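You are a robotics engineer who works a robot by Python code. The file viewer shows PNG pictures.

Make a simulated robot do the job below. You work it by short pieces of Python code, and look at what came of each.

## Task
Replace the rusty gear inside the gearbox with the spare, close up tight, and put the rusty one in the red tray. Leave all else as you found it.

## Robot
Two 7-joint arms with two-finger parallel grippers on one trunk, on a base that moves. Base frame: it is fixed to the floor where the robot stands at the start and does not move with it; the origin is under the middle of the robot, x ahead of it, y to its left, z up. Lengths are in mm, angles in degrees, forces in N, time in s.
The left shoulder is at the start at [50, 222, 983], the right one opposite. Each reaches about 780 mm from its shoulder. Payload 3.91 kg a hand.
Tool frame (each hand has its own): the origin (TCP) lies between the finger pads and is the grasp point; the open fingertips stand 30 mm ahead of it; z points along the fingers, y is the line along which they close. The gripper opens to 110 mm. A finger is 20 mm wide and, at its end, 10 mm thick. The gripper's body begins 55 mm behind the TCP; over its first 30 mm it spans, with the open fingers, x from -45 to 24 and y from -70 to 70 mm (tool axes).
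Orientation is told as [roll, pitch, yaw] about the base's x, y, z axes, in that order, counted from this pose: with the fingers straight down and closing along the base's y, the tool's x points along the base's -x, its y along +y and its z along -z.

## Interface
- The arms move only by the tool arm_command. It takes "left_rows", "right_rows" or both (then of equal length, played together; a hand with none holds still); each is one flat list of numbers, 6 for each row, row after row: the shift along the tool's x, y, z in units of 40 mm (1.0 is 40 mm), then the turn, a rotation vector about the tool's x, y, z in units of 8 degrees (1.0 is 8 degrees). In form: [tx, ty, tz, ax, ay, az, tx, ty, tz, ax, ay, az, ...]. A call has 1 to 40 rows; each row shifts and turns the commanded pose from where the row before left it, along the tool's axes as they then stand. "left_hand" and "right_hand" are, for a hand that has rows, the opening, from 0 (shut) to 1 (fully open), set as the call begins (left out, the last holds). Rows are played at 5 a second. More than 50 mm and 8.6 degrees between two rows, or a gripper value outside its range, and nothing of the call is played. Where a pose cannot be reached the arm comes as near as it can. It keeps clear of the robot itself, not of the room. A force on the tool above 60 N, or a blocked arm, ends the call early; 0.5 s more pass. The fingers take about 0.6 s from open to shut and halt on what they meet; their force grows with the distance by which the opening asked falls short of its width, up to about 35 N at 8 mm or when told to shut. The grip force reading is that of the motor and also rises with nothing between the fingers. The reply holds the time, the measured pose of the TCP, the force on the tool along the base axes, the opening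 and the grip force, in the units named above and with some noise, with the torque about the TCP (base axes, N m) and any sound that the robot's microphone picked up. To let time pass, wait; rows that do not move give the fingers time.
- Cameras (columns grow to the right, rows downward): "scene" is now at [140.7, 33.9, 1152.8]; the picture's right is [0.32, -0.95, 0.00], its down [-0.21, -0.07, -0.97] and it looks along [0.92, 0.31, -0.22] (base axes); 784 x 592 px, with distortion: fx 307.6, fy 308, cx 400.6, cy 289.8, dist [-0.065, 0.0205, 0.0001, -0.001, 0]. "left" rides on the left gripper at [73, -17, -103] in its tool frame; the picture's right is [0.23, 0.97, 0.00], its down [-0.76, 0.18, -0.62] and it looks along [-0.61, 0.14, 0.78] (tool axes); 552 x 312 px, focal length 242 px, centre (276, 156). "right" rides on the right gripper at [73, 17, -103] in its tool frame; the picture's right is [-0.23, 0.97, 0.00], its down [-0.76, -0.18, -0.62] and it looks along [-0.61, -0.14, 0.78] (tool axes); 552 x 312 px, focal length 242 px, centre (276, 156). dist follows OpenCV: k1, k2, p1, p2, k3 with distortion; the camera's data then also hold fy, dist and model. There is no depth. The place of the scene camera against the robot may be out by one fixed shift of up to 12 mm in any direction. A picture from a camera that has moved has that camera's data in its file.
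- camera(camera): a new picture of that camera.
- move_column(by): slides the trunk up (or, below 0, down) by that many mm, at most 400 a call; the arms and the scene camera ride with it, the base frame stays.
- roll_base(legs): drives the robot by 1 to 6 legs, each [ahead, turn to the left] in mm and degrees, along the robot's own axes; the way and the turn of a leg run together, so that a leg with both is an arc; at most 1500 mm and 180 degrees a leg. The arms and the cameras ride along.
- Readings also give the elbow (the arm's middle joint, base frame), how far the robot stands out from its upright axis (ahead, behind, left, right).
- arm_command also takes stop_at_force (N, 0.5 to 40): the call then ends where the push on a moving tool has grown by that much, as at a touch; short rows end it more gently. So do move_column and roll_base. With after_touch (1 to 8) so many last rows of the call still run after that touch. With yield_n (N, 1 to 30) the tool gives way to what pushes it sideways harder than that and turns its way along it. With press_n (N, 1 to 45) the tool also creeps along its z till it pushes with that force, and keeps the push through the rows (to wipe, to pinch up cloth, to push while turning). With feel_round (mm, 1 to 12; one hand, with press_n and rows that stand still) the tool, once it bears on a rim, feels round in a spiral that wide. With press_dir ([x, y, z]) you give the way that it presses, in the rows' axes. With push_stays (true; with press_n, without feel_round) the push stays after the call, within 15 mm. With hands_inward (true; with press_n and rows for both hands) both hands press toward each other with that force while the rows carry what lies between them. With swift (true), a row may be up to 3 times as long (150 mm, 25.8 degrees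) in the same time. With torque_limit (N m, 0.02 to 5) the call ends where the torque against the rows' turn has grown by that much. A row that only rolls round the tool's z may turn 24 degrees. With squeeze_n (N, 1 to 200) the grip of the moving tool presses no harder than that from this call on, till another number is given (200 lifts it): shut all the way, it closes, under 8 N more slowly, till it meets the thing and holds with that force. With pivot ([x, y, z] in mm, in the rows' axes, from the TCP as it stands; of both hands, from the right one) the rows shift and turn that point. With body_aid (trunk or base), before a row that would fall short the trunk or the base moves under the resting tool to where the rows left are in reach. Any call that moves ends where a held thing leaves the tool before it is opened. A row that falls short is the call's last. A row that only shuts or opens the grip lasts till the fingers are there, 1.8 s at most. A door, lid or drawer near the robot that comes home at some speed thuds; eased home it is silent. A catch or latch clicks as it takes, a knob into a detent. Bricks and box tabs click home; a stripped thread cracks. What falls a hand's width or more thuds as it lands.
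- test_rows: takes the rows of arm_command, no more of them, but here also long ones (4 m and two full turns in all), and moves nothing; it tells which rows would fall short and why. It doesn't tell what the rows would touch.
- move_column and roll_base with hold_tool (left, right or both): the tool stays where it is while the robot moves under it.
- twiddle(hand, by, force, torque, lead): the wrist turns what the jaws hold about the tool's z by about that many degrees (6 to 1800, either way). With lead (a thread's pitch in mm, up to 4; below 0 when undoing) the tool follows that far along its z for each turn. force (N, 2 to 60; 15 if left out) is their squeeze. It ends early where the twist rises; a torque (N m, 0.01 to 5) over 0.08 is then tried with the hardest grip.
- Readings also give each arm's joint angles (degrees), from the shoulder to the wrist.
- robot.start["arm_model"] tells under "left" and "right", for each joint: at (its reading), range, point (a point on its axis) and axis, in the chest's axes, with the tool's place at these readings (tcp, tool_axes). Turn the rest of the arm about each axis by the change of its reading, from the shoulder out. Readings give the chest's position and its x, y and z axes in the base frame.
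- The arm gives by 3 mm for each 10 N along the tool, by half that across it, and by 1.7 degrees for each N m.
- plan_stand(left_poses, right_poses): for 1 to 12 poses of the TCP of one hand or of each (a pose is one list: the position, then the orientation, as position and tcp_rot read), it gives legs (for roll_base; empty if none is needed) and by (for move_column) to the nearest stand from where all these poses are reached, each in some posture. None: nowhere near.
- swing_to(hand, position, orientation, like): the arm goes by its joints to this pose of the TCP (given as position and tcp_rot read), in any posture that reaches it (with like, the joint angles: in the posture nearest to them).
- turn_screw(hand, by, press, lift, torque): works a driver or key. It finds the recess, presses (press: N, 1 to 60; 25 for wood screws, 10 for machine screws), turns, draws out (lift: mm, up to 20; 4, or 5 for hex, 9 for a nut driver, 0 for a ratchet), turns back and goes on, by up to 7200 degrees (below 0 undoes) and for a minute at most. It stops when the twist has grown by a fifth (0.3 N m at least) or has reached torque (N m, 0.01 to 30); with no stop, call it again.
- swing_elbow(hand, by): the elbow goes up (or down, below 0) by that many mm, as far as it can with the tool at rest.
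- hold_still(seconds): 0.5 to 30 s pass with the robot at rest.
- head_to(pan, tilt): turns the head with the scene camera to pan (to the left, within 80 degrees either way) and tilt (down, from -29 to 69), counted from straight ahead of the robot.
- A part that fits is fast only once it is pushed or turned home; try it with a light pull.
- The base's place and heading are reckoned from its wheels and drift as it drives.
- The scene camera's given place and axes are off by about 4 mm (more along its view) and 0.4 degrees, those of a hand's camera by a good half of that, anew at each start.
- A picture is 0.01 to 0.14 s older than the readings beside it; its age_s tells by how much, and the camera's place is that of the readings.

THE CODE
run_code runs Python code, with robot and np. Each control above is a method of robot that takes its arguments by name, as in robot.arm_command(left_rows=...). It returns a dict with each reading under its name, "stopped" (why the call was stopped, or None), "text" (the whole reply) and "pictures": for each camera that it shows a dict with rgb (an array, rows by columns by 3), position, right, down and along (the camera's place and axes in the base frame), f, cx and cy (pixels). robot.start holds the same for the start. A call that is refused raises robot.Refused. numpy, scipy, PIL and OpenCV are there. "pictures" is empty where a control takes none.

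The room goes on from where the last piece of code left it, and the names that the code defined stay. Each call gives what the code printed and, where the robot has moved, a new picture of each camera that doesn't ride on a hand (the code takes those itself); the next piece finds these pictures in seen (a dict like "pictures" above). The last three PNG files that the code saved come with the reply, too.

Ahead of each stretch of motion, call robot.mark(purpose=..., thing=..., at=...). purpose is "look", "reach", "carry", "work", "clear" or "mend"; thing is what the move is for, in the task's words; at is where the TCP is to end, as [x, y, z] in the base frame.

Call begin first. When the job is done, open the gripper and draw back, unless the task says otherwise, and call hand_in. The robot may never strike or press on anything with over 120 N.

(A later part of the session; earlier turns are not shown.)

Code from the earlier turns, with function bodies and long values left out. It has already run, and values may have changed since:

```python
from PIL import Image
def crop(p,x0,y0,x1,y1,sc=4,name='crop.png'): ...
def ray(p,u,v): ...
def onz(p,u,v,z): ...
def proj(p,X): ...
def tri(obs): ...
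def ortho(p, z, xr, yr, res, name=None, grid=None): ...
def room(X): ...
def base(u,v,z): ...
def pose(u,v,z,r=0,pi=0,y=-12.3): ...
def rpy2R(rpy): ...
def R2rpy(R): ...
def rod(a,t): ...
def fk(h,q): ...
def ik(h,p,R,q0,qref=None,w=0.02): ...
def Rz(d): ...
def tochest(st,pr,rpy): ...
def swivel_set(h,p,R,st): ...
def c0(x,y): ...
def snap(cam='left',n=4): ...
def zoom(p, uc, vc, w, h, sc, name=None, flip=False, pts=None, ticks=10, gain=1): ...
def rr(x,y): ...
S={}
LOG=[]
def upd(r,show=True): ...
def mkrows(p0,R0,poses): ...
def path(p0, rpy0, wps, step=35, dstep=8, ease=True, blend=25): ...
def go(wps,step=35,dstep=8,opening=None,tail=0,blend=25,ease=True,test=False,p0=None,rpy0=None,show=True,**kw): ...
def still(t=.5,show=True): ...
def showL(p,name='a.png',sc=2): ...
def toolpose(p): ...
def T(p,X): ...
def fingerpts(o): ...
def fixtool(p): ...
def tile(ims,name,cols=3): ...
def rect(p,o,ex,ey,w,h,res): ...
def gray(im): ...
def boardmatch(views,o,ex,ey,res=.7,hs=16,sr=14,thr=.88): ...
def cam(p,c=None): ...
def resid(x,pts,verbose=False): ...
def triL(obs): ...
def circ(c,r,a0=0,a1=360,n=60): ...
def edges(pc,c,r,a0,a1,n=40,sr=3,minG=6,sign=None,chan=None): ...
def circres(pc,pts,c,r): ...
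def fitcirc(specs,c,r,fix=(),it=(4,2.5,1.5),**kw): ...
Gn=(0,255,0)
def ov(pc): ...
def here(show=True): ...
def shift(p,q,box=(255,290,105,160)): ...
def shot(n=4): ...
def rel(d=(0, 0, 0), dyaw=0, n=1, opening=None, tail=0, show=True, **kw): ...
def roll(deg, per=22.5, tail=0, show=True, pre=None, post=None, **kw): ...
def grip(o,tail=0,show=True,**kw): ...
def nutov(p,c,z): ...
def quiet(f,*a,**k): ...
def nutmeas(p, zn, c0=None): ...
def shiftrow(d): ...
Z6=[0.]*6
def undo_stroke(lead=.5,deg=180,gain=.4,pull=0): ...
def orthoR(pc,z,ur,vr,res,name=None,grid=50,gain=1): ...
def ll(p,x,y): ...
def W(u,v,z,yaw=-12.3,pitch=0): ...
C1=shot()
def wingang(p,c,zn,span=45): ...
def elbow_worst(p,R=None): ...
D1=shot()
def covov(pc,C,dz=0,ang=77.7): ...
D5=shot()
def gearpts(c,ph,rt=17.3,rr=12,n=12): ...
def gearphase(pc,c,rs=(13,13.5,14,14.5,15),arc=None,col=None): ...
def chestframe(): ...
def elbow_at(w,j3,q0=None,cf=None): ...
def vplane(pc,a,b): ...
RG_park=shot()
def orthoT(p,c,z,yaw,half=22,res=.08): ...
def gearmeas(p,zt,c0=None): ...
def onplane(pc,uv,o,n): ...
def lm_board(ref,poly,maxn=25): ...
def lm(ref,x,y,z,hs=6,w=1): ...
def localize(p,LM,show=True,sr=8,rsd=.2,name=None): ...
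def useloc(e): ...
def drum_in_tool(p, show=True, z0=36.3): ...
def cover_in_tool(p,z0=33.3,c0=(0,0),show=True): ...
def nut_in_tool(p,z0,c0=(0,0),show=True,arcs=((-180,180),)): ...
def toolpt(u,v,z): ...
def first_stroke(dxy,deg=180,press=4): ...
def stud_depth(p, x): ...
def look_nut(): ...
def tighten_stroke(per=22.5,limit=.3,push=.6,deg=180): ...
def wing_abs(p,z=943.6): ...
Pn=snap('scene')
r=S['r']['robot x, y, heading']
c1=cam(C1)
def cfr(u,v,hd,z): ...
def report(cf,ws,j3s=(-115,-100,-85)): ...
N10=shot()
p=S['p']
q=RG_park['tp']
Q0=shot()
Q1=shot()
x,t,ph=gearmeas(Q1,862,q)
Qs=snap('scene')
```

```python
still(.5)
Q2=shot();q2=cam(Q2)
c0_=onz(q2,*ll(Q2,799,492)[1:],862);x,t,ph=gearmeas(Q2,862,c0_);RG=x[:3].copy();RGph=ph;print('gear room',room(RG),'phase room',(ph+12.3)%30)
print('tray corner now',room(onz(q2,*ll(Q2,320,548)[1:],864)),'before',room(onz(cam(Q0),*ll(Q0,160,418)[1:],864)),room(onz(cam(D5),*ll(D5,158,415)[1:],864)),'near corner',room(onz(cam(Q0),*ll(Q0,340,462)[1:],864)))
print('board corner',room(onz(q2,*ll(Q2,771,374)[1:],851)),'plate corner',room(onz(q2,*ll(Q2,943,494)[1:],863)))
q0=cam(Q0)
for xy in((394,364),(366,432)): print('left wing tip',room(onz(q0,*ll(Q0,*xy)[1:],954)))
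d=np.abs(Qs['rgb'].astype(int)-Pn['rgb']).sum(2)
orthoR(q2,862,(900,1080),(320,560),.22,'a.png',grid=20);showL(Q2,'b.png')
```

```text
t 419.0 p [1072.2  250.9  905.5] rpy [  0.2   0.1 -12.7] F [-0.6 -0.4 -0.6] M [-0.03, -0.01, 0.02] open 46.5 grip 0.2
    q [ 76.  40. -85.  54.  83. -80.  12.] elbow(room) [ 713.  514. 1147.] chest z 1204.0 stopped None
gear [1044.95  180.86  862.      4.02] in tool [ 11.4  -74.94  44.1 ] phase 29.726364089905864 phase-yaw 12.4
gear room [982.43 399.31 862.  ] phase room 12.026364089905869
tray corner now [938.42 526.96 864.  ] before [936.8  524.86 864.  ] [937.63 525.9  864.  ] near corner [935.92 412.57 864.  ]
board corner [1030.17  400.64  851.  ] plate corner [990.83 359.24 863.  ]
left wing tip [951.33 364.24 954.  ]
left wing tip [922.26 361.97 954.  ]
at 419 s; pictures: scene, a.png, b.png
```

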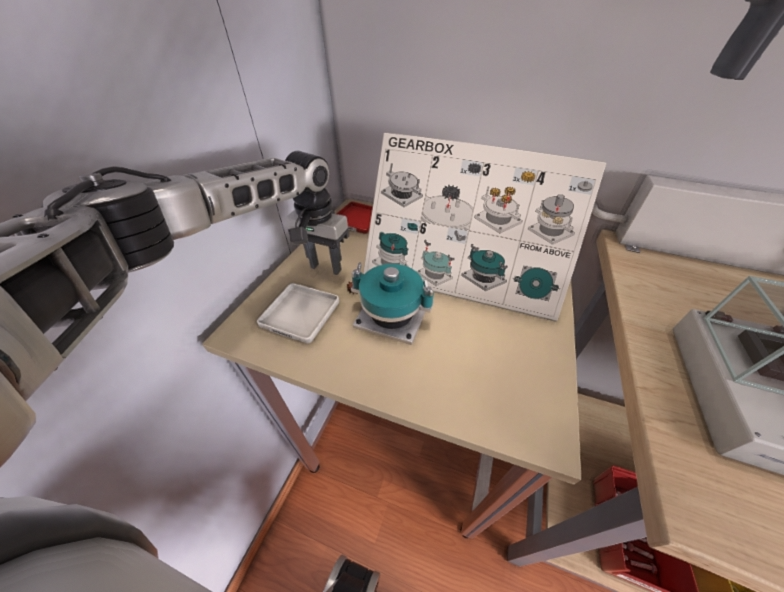

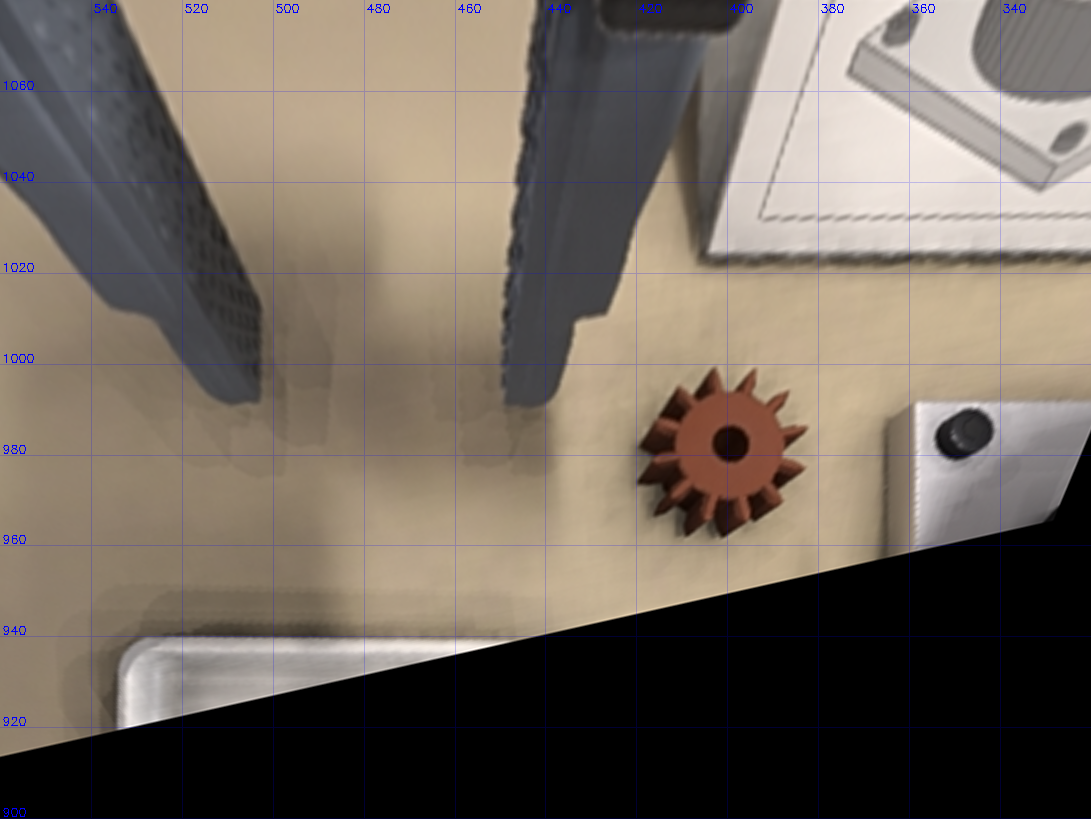

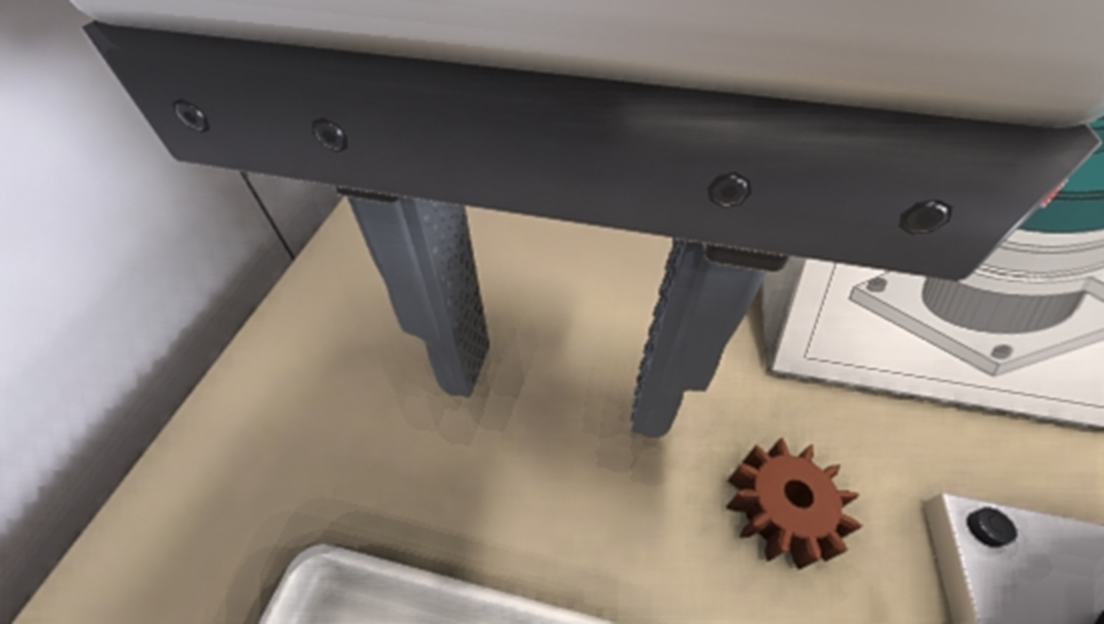

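```python
def cyl(u,v,r,z0,z1,n=24):
    a=np.linspace(0,2*np.pi,n,endpoint=False);return np.array([[u+k*r*np.cos(t),v+k*r*np.sin(t),z] for t in a for z in np.linspace(z0,z1,4) for k in(1,.5)])
def boxp(u0,u1,v0,v1,z0,z1,st=4):
    return np.array([[u,v,z] for u in np.r_[np.arange(u0,u1,st),u1] for v in np.r_[np.arange(v0,v1,st),v1] for z in(z0,z1)])
OB=dict(nut=np.r_[boxp(919,956,359,368,944,955),cyl(938,364,11.5,902,944)],cover=np.r_[cyl(938,295,59,905,937,90),cyl(938,295,22,937,951),cyl(938,295,13.5,950,967)],plate=boxp(875,992,237,360,850,866,6),tray=np.r_[boxp(934,940,409,534,850,865),boxp(815,940,409,415,850,865)],
  board=np.array([[1029+.553*h,v,850+h] for h in np.arange(0,265,4) for v in np.arange(402,200,-5)]+[[1175+.45*h,402,1112-h] for h in np.arange(0,262,4)]),wall=boxp(850,1300,628,628,900,900,10))
OB['wall']=np.array([[u,628,z] for u in range(850,1320,8) for z in range(850,1150,8)],float)
OB['red']=np.r_[boxp(1172,1178,458,578,850,865),boxp(1172,1312,458,464,850,865),boxp(1172,1312,566,578,850,865)]
def parts(o):
    g=(o+2)/2
    return dict(tipL=([-10,g,12],[10,g+10,30]),tipR=([-10,-g-10,12],[10,-g,30]),finL=([-11,g,-55],[11,g+18,12]),finR=([-11,-g-18,-55],[11,-g,12]),body=([-45,-70,-85],[24,70,-55]),body2=([-45,-78,-135],[35,78,-85]),camera=([58,-42,-145],[108,8,-88]),wrist=([-48,-48,-240],[48,48,-135]))
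def clear(pr,yaw,pitch,o,verbose=False):
    R=rpy2R([0,pitch,yaw]);res={}
    for n,P in OB.items():
        Lc=(P-pr)@R
        for k,(lo,hi) in parts(o).items():
            d=np.linalg.norm(np.maximum(np.maximum(np.array(lo)-Lc,Lc-np.array(hi)),0),axis=1).min();res[n+'/'+k]=d
    return sorted((round(float(v),1),k) for k,v in res.items())[:4]
def grasp_pose(yaw,pitch,g=np.array([982.4,399.3]),low=852.3):
    R=rpy2R([0,pitch,yaw]);s=np.sin(np.radians(abs(pitch)));ex=-np.array([np.cos(np.radians(yaw)),np.sin(np.radians(yaw))])
    tip=np.r_[g+np.sign(pitch)*ex*(8*s),low+10*s];return tip-30*R[:,2]
for yaw in(-3,-33,-63,-93,-123,-153,27):
    for pitch in(0,-10,-20,-28):
        pr=grasp_pose(yaw,pitch);print(yaw,pitch,pr.round(),clear(pr,yaw,pitch,41),np.round(elbow_worst(list(base(*pr))+[0,pitch,yaw-12.3])))
```

```text
-3 0 [982. 399. 882.] [(0.3, 'cover/body'), (0.3, 'nut/body'), (4.3, 'plate/finR'), (7.4, 'plate/tipR')] [502. 522.]
-3 -10 [979. 399. 884.] [(0.0, 'cover/body'), (0.0, 'nut/body'), (4.4, 'plate/finR'), (6.2, 'nut/body2')] [532. 488.]
-3 -20 [975. 400. 884.] [(0.0, 'cover/body'), (0.0, 'nut/body'), (0.0, 'nut/body2'), (0.0, 'nut/finR')] [553. 457.]
-3 -28 [972. 400. 883.] [(0.0, 'cover/body'), (0.0, 'nut/body'), (0.0, 'nut/body2'), (0.0, 'nut/finR')] [566. 435.]
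-33 0 [982. 399. 882.] [(0.0, 'nut/body'), (0.3, 'cover/body'), (4.4, 'nut/finR'), (4.4, 'plate/finR')] [502. 522.]
-33 -10 [979. 401. 884.] [(0.0, 'cover/body'), (0.0, 'nut/body'), (2.8, 'nut/finR'), (7.7, 'plate/finR')] [534. 496.]
-33 -20 [976. 403. 884.] [(0.0, 'nut/body'), (0.6, 'cover/body'), (2.8, 'nut/finR'), (7.9, 'plate/tipR')] [558. 474.]
-33 -28 [974. 405. 883.] [(0.0, 'nut/body'), (2.1, 'cover/body'), (2.8, 'nut/finR'), (7.3, 'plate/tipR')] [573. 460.]
-63 0 [982. 399. 882.] [(0.0, 'nut/body'), (0.3, 'cover/body'), (4.6, 'nut/finR'), (10.8, 'board/body')] [502. 522.]
-63 -10 [981. 403. 884.] [(0.0, 'nut/body'), (5.9, 'cover/body'), (6.3, 'nut/finR'), (14.7, 'board/tipL')] [527. 512.]
-63 -20 [979. 406. 884.] [(0.0, 'nut/body'), (9.5, 'nut/finR'), (13.3, 'cover/body'), (14.6, 'tray/finR')] [546. 506.]
-63 -28 [978. 409. 883.] [(0.0, 'nut/body'), (12.5, 'nut/finR'), (13.2, 'tray/finR'), (14.5, 'plate/tipR')] [557. 504.]
-93 0 [982. 399. 882.] [(0.0, 'nut/body'), (2.5, 'cover/body'), (6.3, 'tray/finR'), (11.3, 'tray/tipR')] [502. 522.]
-93 -10 [983. 403. 884.] [(0.7, 'nut/body'), (6.1, 'tray/finR'), (11.3, 'tray/tipR'), (15.2, 'board/tipL')] [511. 530.]
-93 -20 [983. 407. 884.] [(5.3, 'tray/finR'), (11.3, 'tray/tipR'), (12.3, 'nut/body'), (15.1, 'board/tipL')] [515. 542.]
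-93 -28 [983. 410. 883.] [(4.7, 'tray/finR'), (11.3, 'tray/tipR'), (15.1, 'board/tipL'), (16.4, 'board/finL')] [513. 553.]
-123 0 [982. 399. 882.] [(0.0, 'nut/body'), (6.4, 'tray/finR'), (7.7, 'cover/body'), (10.6, 'tray/tipR')] [502. 522.]
-123 -10 [984. 403. 884.] [(9.7, 'tray/finR'), (9.8, 'nut/body'), (10.7, 'tray/tipR'), (12.2, 'board/body2')] [490. 546.]
-123 -20 [986. 406. 884.] [(3.6, 'board/body'), (8.0, 'board/body2'), (10.4, 'tray/tipR'), (12.5, 'tray/finR')] [462. 573.]
-123 -28 [988. 408. 883.] [(2.9, 'board/body'), (7.2, 'board/body2'), (10.0, 'tray/tipR'), (13.7, 'board/finL')] [411. 594.]
-153 0 [982. 399. 882.] [(0.0, 'nut/body'), (0.3, 'cover/body'), (4.3, 'plate/finL'), (6.8, 'plate/tipL')] [502. 522.]
-153 -10 [986. 401. 884.] [(7.0, 'nut/body'), (7.0, 'plate/tipL'), (7.6, 'plate/finL'), (7.9, 'cover/body')] [470. 556.]
-153 -20 [989. 403. 884.] [(5.0, 'board/body2'), (6.9, 'plate/tipL'), (10.6, 'plate/finL'), (12.5, 'board/body')] [385. 591.]
-153 -28 [992. 404. 883.] [(0.0, 'board/body2'), (3.1, 'board/body'), (4.5, 'board/wrist'), (6.7, 'plate/tipL')] [391. 619.]
27 0 [982. 399. 882.] [(4.1, 'cover/body'), (4.3, 'plate/finR'), (6.8, 'plate/tipR'), (12.6, 'nut/body2')] [502. 522.]
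27 -10 [979. 398. 884.] [(0.0, 'cover/body'), (0.0, 'nut/body'), (3.9, 'plate/finR'), (5.4, 'nut/camera')] [521. 489.]
27 -20 [976. 396. 884.] [(0.0, 'cover/body'), (0.0, 'cover/body2'), (0.0, 'cover/camera'), (0.0, 'nut/body')] [534. 460.]
27 -28 [973. 395. 883.] [(0.0, 'cover/body'), (0.0, 'cover/body2'), (0.0, 'cover/camera'), (0.0, 'cover/finR')] [539. 440.]
at 419 s; pictures: none, as the robot has not moved
```

```python
for yaw in(-93,-100,-106,-112):
    for pitch in(-20,-23,-26):
        pr=grasp_pose(yaw,pitch);print(yaw,pitch,clear(pr,yaw,pitch,41))
def WP(pr,yaw,pitch): return list(base(*pr))+[0,pitch,yaw-12.3]
def check(p0,rpy0,wps,o,**kw):
    worst=[]
    for p,R in path(np.array(p0),np.array(rpy0),wps,**kw):
        a=R2rpy(R);c=clear(room(p),a[2]+12.3,a[1],o);worst.append((c[0],round(elbow_worst(p,R)[0]),round(elbow_worst(p,R)[1])))
    print(worst)
YW,PT=-100,-23
gp=grasp_pose(YW,PT);ax=rpy2R([0,PT,YW])[:,2];hov=gp-28*ax;print(gp,hov)
wIn=[WP([992,455,925],-55,-8),WP(hov+[0,10,12],-95,-21),WP(hov,YW,PT)]
check(S['p'],S['rpy'],wIn,41,step=15,dstep=8)
wOut=[WP(hov+[0,8,8],YW,PT),WP([1015,455,925],-70,PT),WP([1055,490,920],-25,PT),WP([1075,508,915],0,PT)]
check(base(*gp),[0,PT,YW-12.3],wOut,33,step=15,dstep=8)
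for u in(1100,1125,1150,1190,1225): print(u,clear(np.array([u,508 if u<=1150 else 515,915.]),0,PT,33))
print(clear(np.array([1225,517,888.]),0,PT,44))
```

```text
-93 -20 [(5.3, 'tray/finR'), (11.3, 'tray/tipR'), (12.3, 'nut/body'), (15.1, 'board/tipL')]
-93 -23 [(5.1, 'tray/finR'), (11.3, 'tray/tipR'), (15.1, 'board/tipL'), (16.4, 'board/finL')]
-93 -26 [(4.8, 'tray/finR'), (11.3, 'tray/tipR'), (15.1, 'board/tipL'), (16.4, 'board/finL')]
-100 -20 [(7.2, 'tray/finR'), (11.9, 'tray/tipR'), (14.3, 'board/finL'), (14.7, 'board/tipL')]
-100 -23 [(7.0, 'tray/finR'), (11.9, 'tray/tipR'), (14.2, 'board/finL'), (14.9, 'board/tipL')]
-100 -26 [(6.8, 'tray/finR'), (11.9, 'tray/tipR'), (14.0, 'board/finL'), (15.0, 'board/tipL')]
-106 -20 [(8.9, 'tray/finR'), (11.9, 'tray/tipR'), (13.4, 'board/finL'), (14.7, 'board/tipL')]
-106 -23 [(8.9, 'tray/finR'), (11.9, 'tray/tipR'), (13.1, 'board/finL'), (14.8, 'board/tipL')]
-106 -26 [(8.8, 'tray/finR'), (11.9, 'tray/tipR'), (12.8, 'board/finL'), (15.0, 'board/tipL')]
-112 -20 [(10.4, 'tray/finR'), (11.4, 'tray/tipR'), (12.6, 'board/body'), (13.4, 'board/finL')]
-112 -23 [(10.6, 'tray/finR'), (11.4, 'tray/tipR'), (12.5, 'board/body'), (13.1, 'board/finL')]
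-112 -26 [(10.7, 'tray/finR'), (11.4, 'tray/tipR'), (12.4, 'board/body'), (12.8, 'board/finL')]
[983.89 407.77 883.82] [985.79 418.54 909.6 ]
[((38.4, 'nut/body'), 517, 540), ((38.9, 'nut/body'), 522, 535), ((38.4, 'nut/body'), 526, 531), ((36.9, 'nut/body'), 529, 528), ((34.8, 'nut/body'), 532, 525), ((32.7, 'nut/body'), 535, 523), ((31.6, 'nut/body'), 537, 522), ((33.9, 'nut/body'), 538, 522), ((34.0, 'tray/tipR'), 539, 523), ((32.8, 'tray/tipR'), 538, 525), ((31.4, 'tray/tipR'), 536, 530), ((29.7, 'tray/tipR'), 531, 536), ((27.2, 'tray/tipR'), 523, 544), ((22.2, 'tray/tipR'), 514, 551), ((19.4, 'tray/tipR'), 509, 553)]
[((14.1, 'tray/finR'), 504, 555), ((18.3, 'tray/tipR'), 508, 554), ((26.3, 'tray/tipR'), 512, 554), ((30.5, 'board/tipL'), 517, 554), ((29.8, 'wall/camera'), 520, 553), ((25.7, 'wall/camera'), 524, 553), ((24.8, 'wall/camera'), 527, 552), ((22.7, 'wall/wrist'), 529, 551), ((21.0, 'wall/wrist'), 530, 550), ((22.2, 'wall/wrist'), 531, 549), ((25.4, 'wall/wrist'), 530, 549), ((30.9, 'wall/wrist'), 529, 549), ((32.0, 'wall/body2'), 526, 550), ((33.3, 'wall/body2'), 522, 552), ((35.7, 'board/body'), 517, 555), ((35.3, 'board/body'), 512, 558), ((36.7, 'board/body'), 509, 559)]
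1100 [(29.3, 'board/body2'), (36.0, 'board/body'), (42.0, 'wall/body2'), (50.0, 'wall/body')]
1125 [(28.0, 'board/body2'), (36.0, 'board/body'), (37.0, 'red/tipL'), (37.0, 'red/tipR')]
1150 [(24.6, 'red/tipL'), (24.6, 'red/tipR'), (28.0, 'board/body2'), (36.0, 'board/body')]
1190 [(23.5, 'red/tipL'), (23.5, 'red/tipR'), (35.0, 'board/body2'), (35.0, 'wall/body2')]
1225 [(29.9, 'red/tipL'), (29.9, 'red/tipR'), (35.0, 'board/body2'), (35.0, 'wall/body2')]
[(11.1, 'red/finL'), (14.2, 'red/finR'), (16.0, 'red/tipL'), (20.0, 'red/tipR')]
at 419 s; pictures: none, as the robot has not moved
```

```python
robot.mark(purpose='mend',thing='rusty gear (slid aside)',at=[float(v) for v in base(*gp)])
go(wIn,step=14,dstep=8,blend=15,opening=41,tail=2)
Q3=shot();x,t,ph=gearmeas(Q3,862,RG);print(room(x[:3]),room(Q3['tp']),hov)
showL(Q3,'a.png');zoom(Q3,275,110,100,100,7,'b.png',flip=True,gain=1.5,pts=[(proj(cam(Q3),gearpts(x[:3],ph)),Gn)])
```

```text
t 422.5 p [1050.7  200.1  908.4] rpy [  -0.2  -23.3 -112.2] F [-0.3 -0.2 -1.3] M [0.0, -0.03, 0.02] open 41.3 grip 0.0
    q [ 72.  39. -77.  48. 102. -83. -95.] elbow(room) [ 714.  512. 1131.] chest z 1202.7 stopped None
    >> left joints allow a turn about the tool's z of: [70.0, -270.0]
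gear [1044.39  180.54  862.      3.89] in tool [ 0.78  1.44 50.96] phase 29.87453230116169 phase-yaw 22.1
[981.96 398.88 862.  ] [984.03 418.21 909.13] [985.79 418.54 909.6 ]
at 423 s; pictures: scene, a.png, b.png
```

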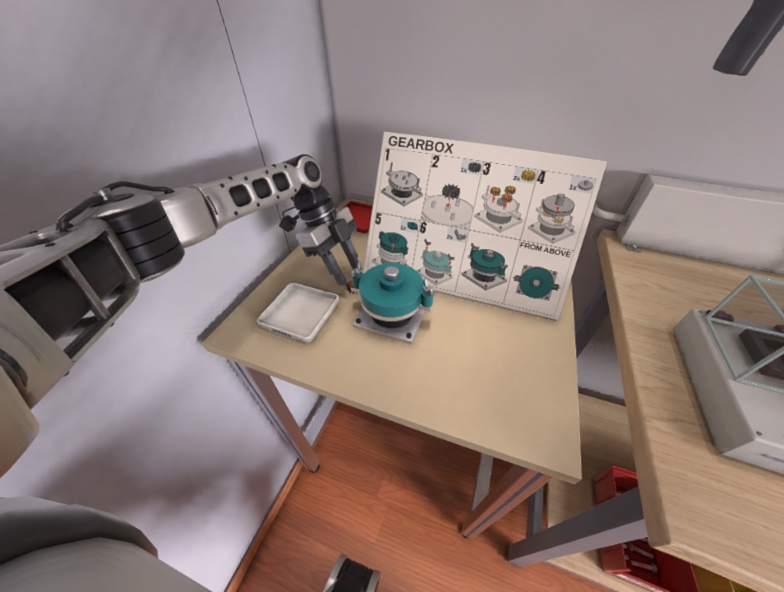

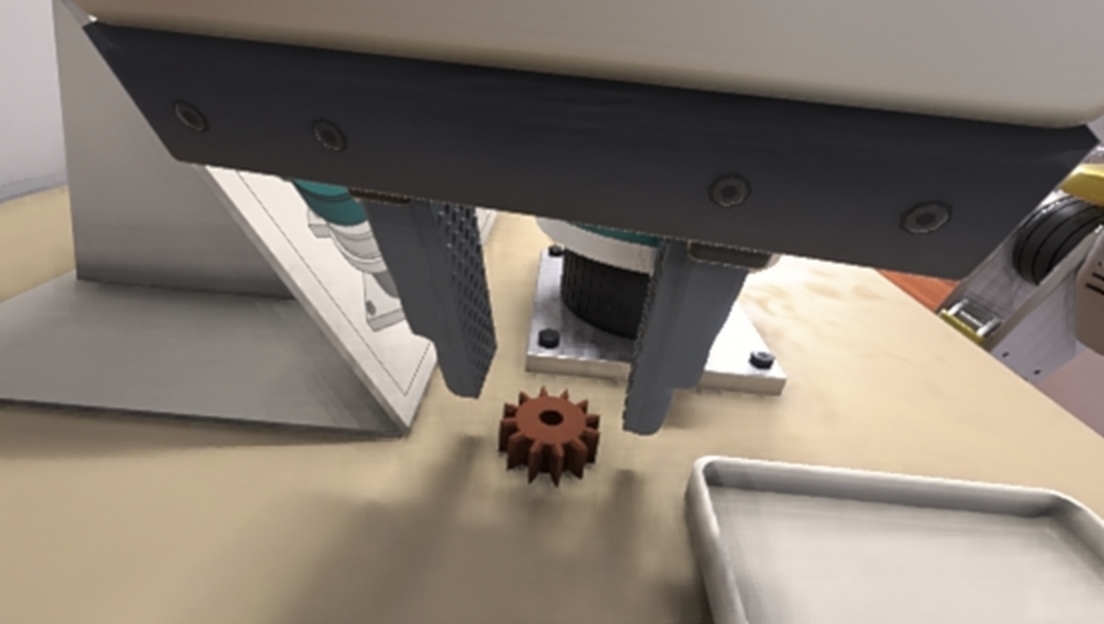

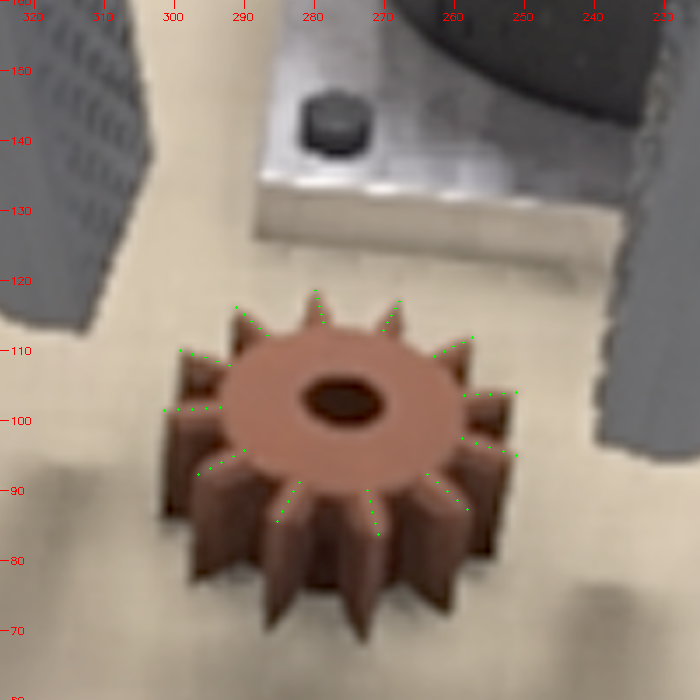

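```python
gp=grasp_pose(-97,PT,room(x[:3])[:2],low=852.8)
go([WP(gp,-97,PT)],step=5,stop_at_force=4)
Q4=shot();x2,t,ph=gearmeas(Q4,862,x);print(room(Q4['tp']),gp)
if abs(t[1])<2.5 and not S['r']['stopped']:
    upd(robot.arm_command(left_rows=[0,float(t[1]-.2)*.7/40,0,0,0,0]+Z6*4,left_hand=0))
Q5=shot();tile([zoom(p,275,120,100,100,6,flip=True,gain=1.5) for p in(Q4,Q5)],'a.png',2)
```

```text
t 424.3 p [1048.7  187.6  885. ] rpy [   0.2  -23.1 -109.5] F [ 0.3 -0.5 -0.3] M [-0.04, -0.01, 0.03] open 41.3 grip 0.0
    q [ 69.  38. -77.  48. 101. -79. -92.] elbow(room) [ 708.  506. 1119.] chest z 1202.7 stopped None
    >> left joints allow a turn about the tool's z of: [80.0, -270.0]
gear [1043.6   179.81  862.      3.98] in tool [ 0.73 -1.72 24.88] phase 0.0010293177543866346 phase-yaw 19.5
[984.11 406.78 885.19] [983.01 407.41 884.32]
t 425.3 p [1046.4  189.   884.8] rpy [   0.2  -23.1 -109.6] F [ 0.1  0.4 -0.1] M [-0.04, 0.0, 0.0] open 32.5 grip 35.2
    q [ 70.  39. -79.  50. 103. -78. -92.] elbow(room) [ 710.  506. 1122.] chest z 1202.3 stopped None
    >> left joints allow a turn about the tool's z of: [80.0, -270.0]
at 425 s; pictures: scene, a.png
```

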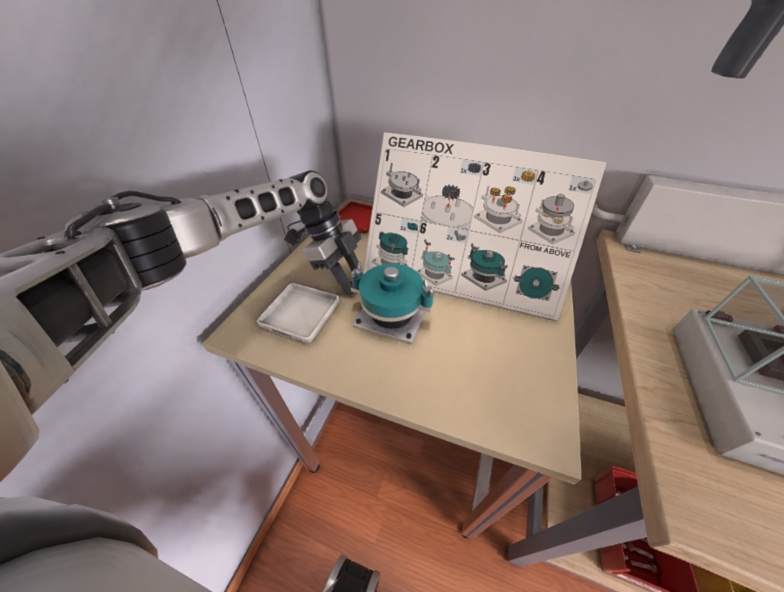

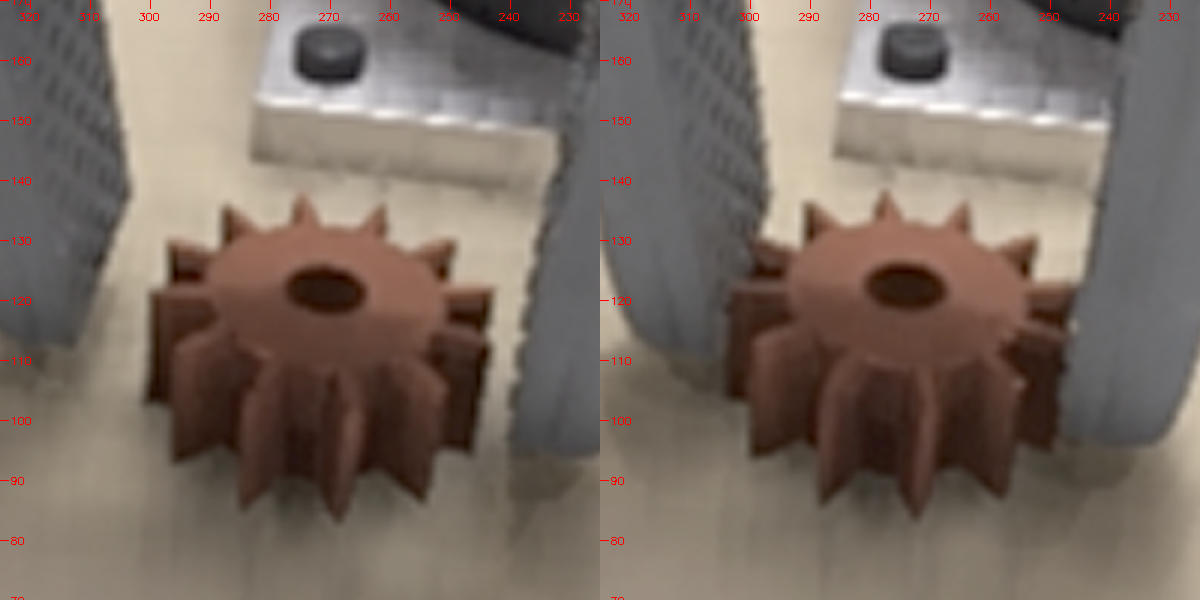

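```python
robot.mark(purpose='carry',thing='rusty gear (to the red tray)',at=[float(v) for v in base(1228,517,888)])
go(wOut,step=15,dstep=8,blend=15,tail=1)
Q6=shot();showL(Q6,'a.png');print(room(Q6['tp']),S['r']['stands out'])
```

```text
t 429.1 p [1157.4  268.1  914.4] rpy [  0.1 -23.  -12.4] F [ 0.  -0.7 -0.2] M [0.01, -0.02, -0.02] open 32.5 grip 34.8
    q [ 76.  39. -86.  44.  84. -56.   5.] elbow(room) [ 717.  509. 1146.] chest z 1202.2 stopped None
    >> left joints allow a turn about the tool's z of: [170.0, -160.0]
[1074.84  508.64  914.72] [665.0, 293.0, 455.0, 421.0]
at 429 s; pictures: scene, a.png
```

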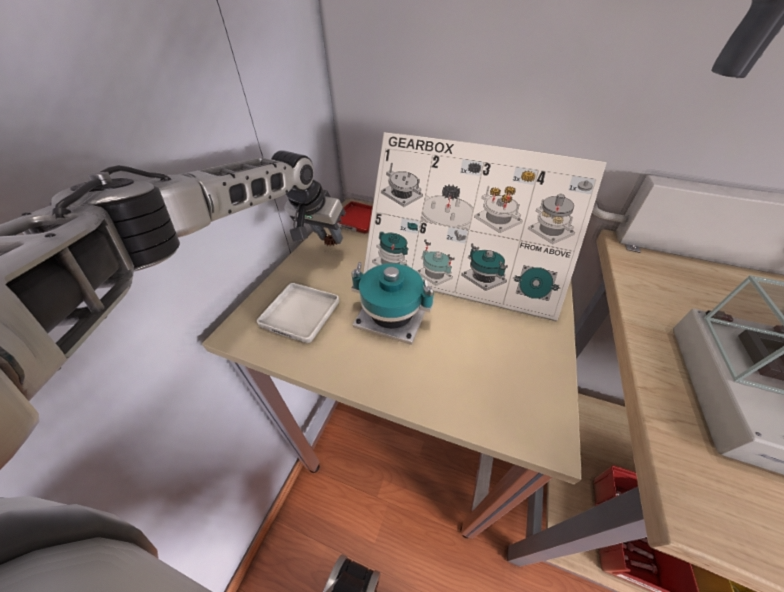

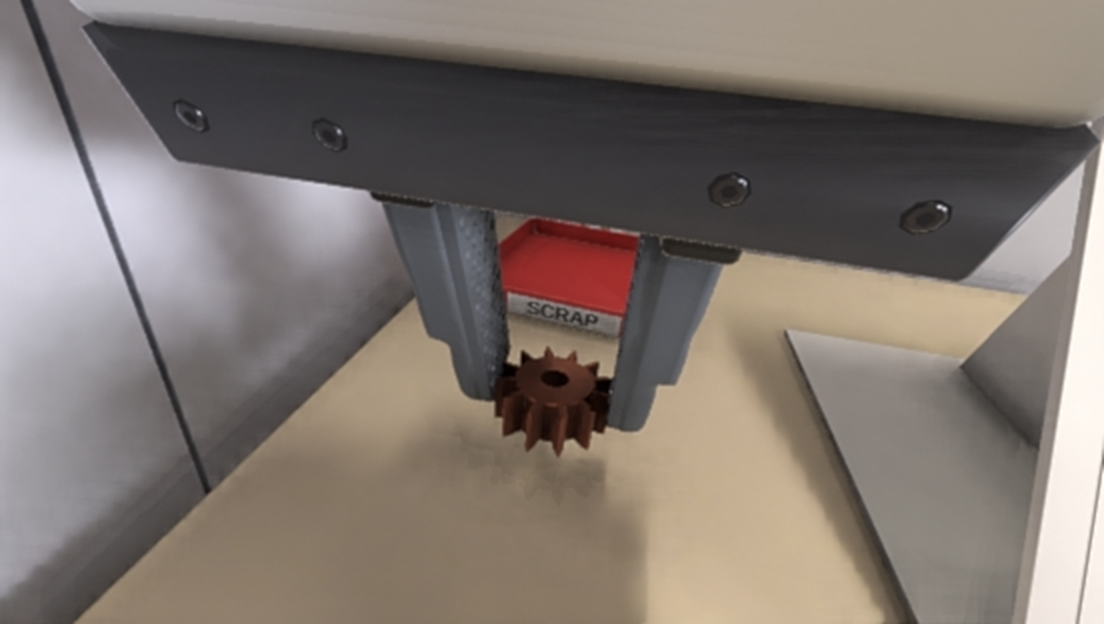

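```python
upd(robot.roll_base(legs=[[128,0]]));r=S['r'];print(r['robot x, y, heading'],room(np.r_[r['robot x, y, heading'][:2],0]))
still(.5,False)
Q7=shot();showL(Q7,'a.png');print(room(Q7['tp']))
```

```text
t 432.9 p [1217.8  256.8  915.1] rpy [  0.1 -23.  -12.5] F [-0.5  0.   0.6] M [-0.01, 0.02, -0.01] open 32.5 grip 35.1
    q [ 76.  39. -86.  44.  84. -56.   5.] elbow(room) [ 777.  513. 1147.] chest z 1202.4 stopped stopped in leg 1: the robot was blocked (the scanner: something stands in the base's way); the commanded pose is now the measured one
    >> stops so far: 1
    >> stopped in leg 1: the robot was blocked (the scanner: something stands in the base's way); the commanded pose is now the measured one
[505.9, 5.3, -11.9] [493.16 112.95   0.  ]
[1135.59  510.79  915.52]
at 433 s; pictures: scene, a.png
```

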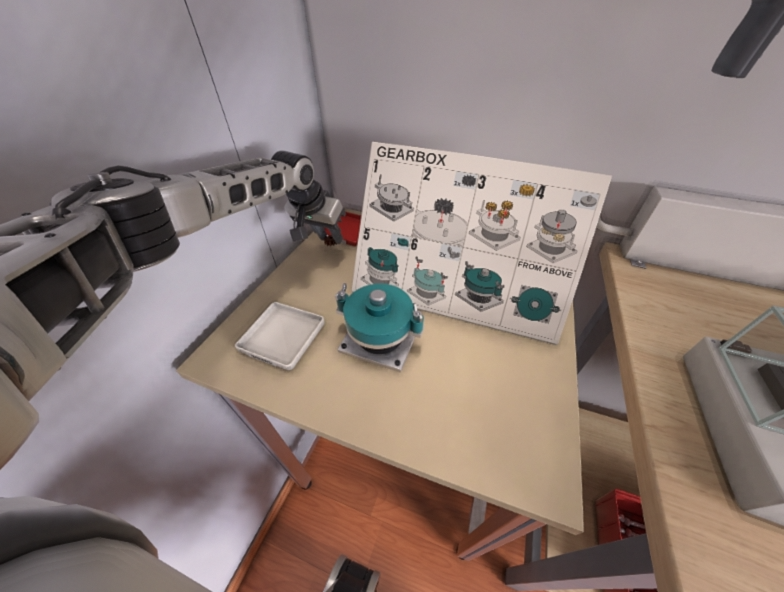

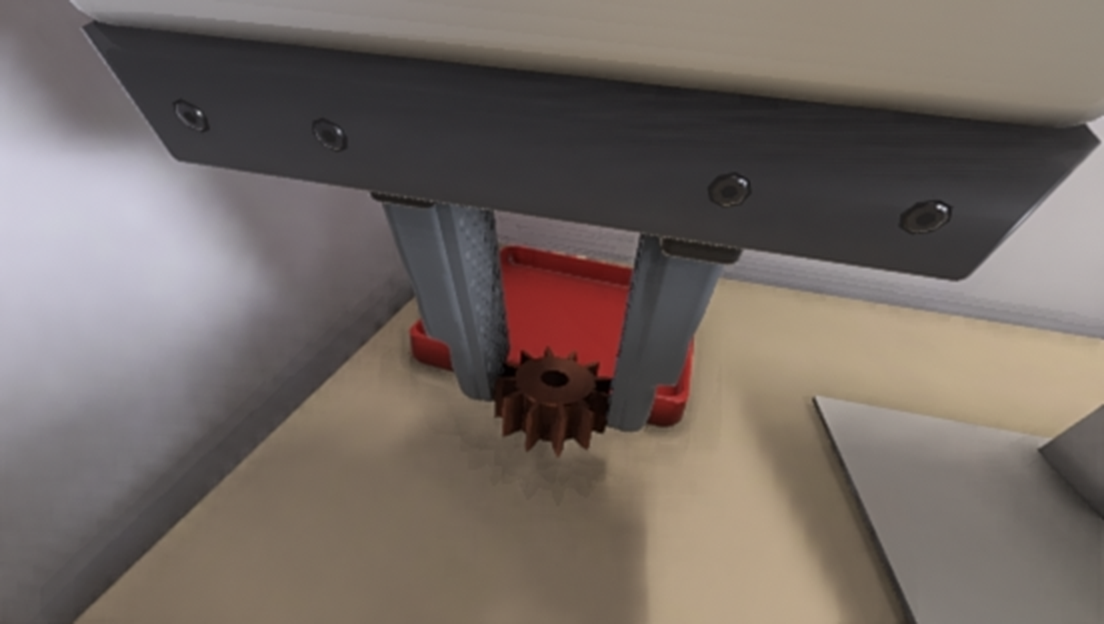

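```python
import inspect
ps=snap('scene');Image.fromarray(ps['rgb']).resize((1568,1184),Image.LANCZOS).save('s.png')
pl=shot();showL(pl,'a.png')
print(room(S['p']), ps['position'], room(np.array(ps['position'])))
print(list(OB.keys()))
```

```text
[1135.59  510.79  915.52] [ 636.9   10.9 1317.5] [ 619.96  146.33 1317.5 ]
['nut', 'cover', 'plate', 'tray', 'board', 'wall', 'red']
at 433 s; pictures: s.png, a.png
```

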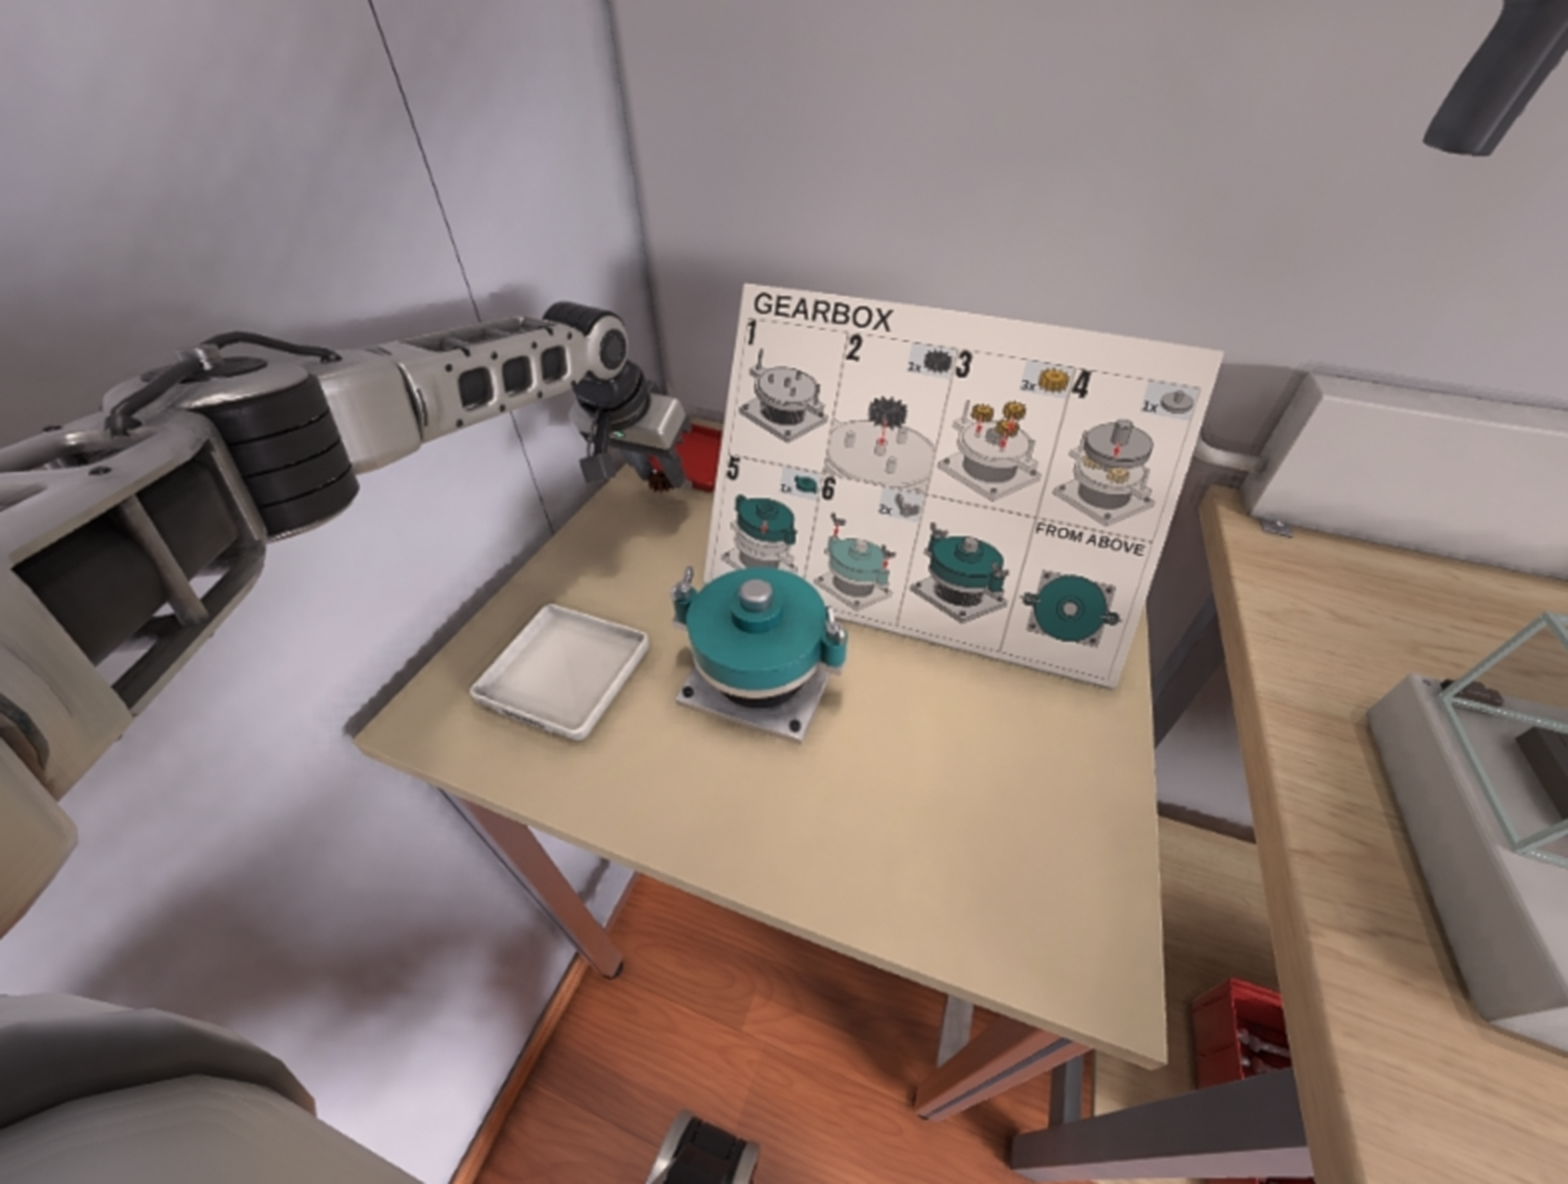

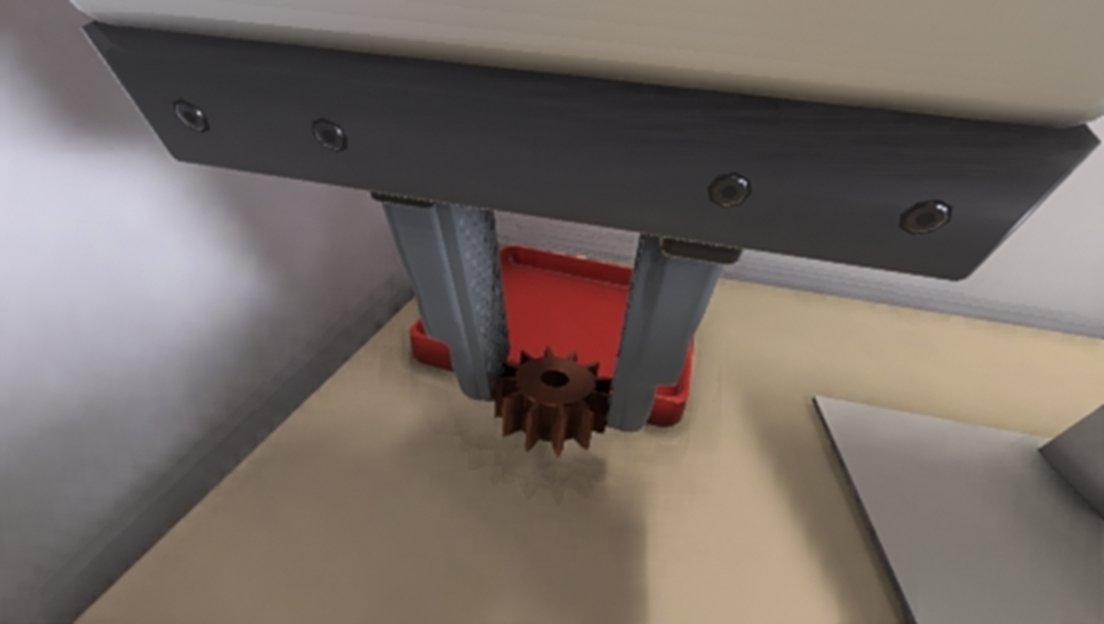

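```python
p0=robot.start['pictures']['scene']
Image.fromarray(p0['rgb']).resize((1568,1184),Image.LANCZOS).save('s0.png')
print({k:v for k,v in p0.items() if k!='rgb'})
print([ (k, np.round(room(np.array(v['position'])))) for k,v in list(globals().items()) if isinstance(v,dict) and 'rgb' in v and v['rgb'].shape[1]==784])
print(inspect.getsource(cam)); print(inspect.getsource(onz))
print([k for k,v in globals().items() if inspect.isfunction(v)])
```

```text
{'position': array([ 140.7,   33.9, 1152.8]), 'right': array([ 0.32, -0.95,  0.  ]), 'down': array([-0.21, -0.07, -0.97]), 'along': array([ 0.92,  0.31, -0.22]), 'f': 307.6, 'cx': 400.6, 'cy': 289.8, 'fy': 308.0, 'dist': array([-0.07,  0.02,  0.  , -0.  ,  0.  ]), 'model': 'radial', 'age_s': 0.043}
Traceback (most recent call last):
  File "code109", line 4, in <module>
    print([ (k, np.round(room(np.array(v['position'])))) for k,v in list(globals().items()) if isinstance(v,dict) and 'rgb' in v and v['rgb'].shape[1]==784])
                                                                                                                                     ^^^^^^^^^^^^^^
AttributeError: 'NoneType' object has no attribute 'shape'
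at 433 s; pictures: s0.png
```

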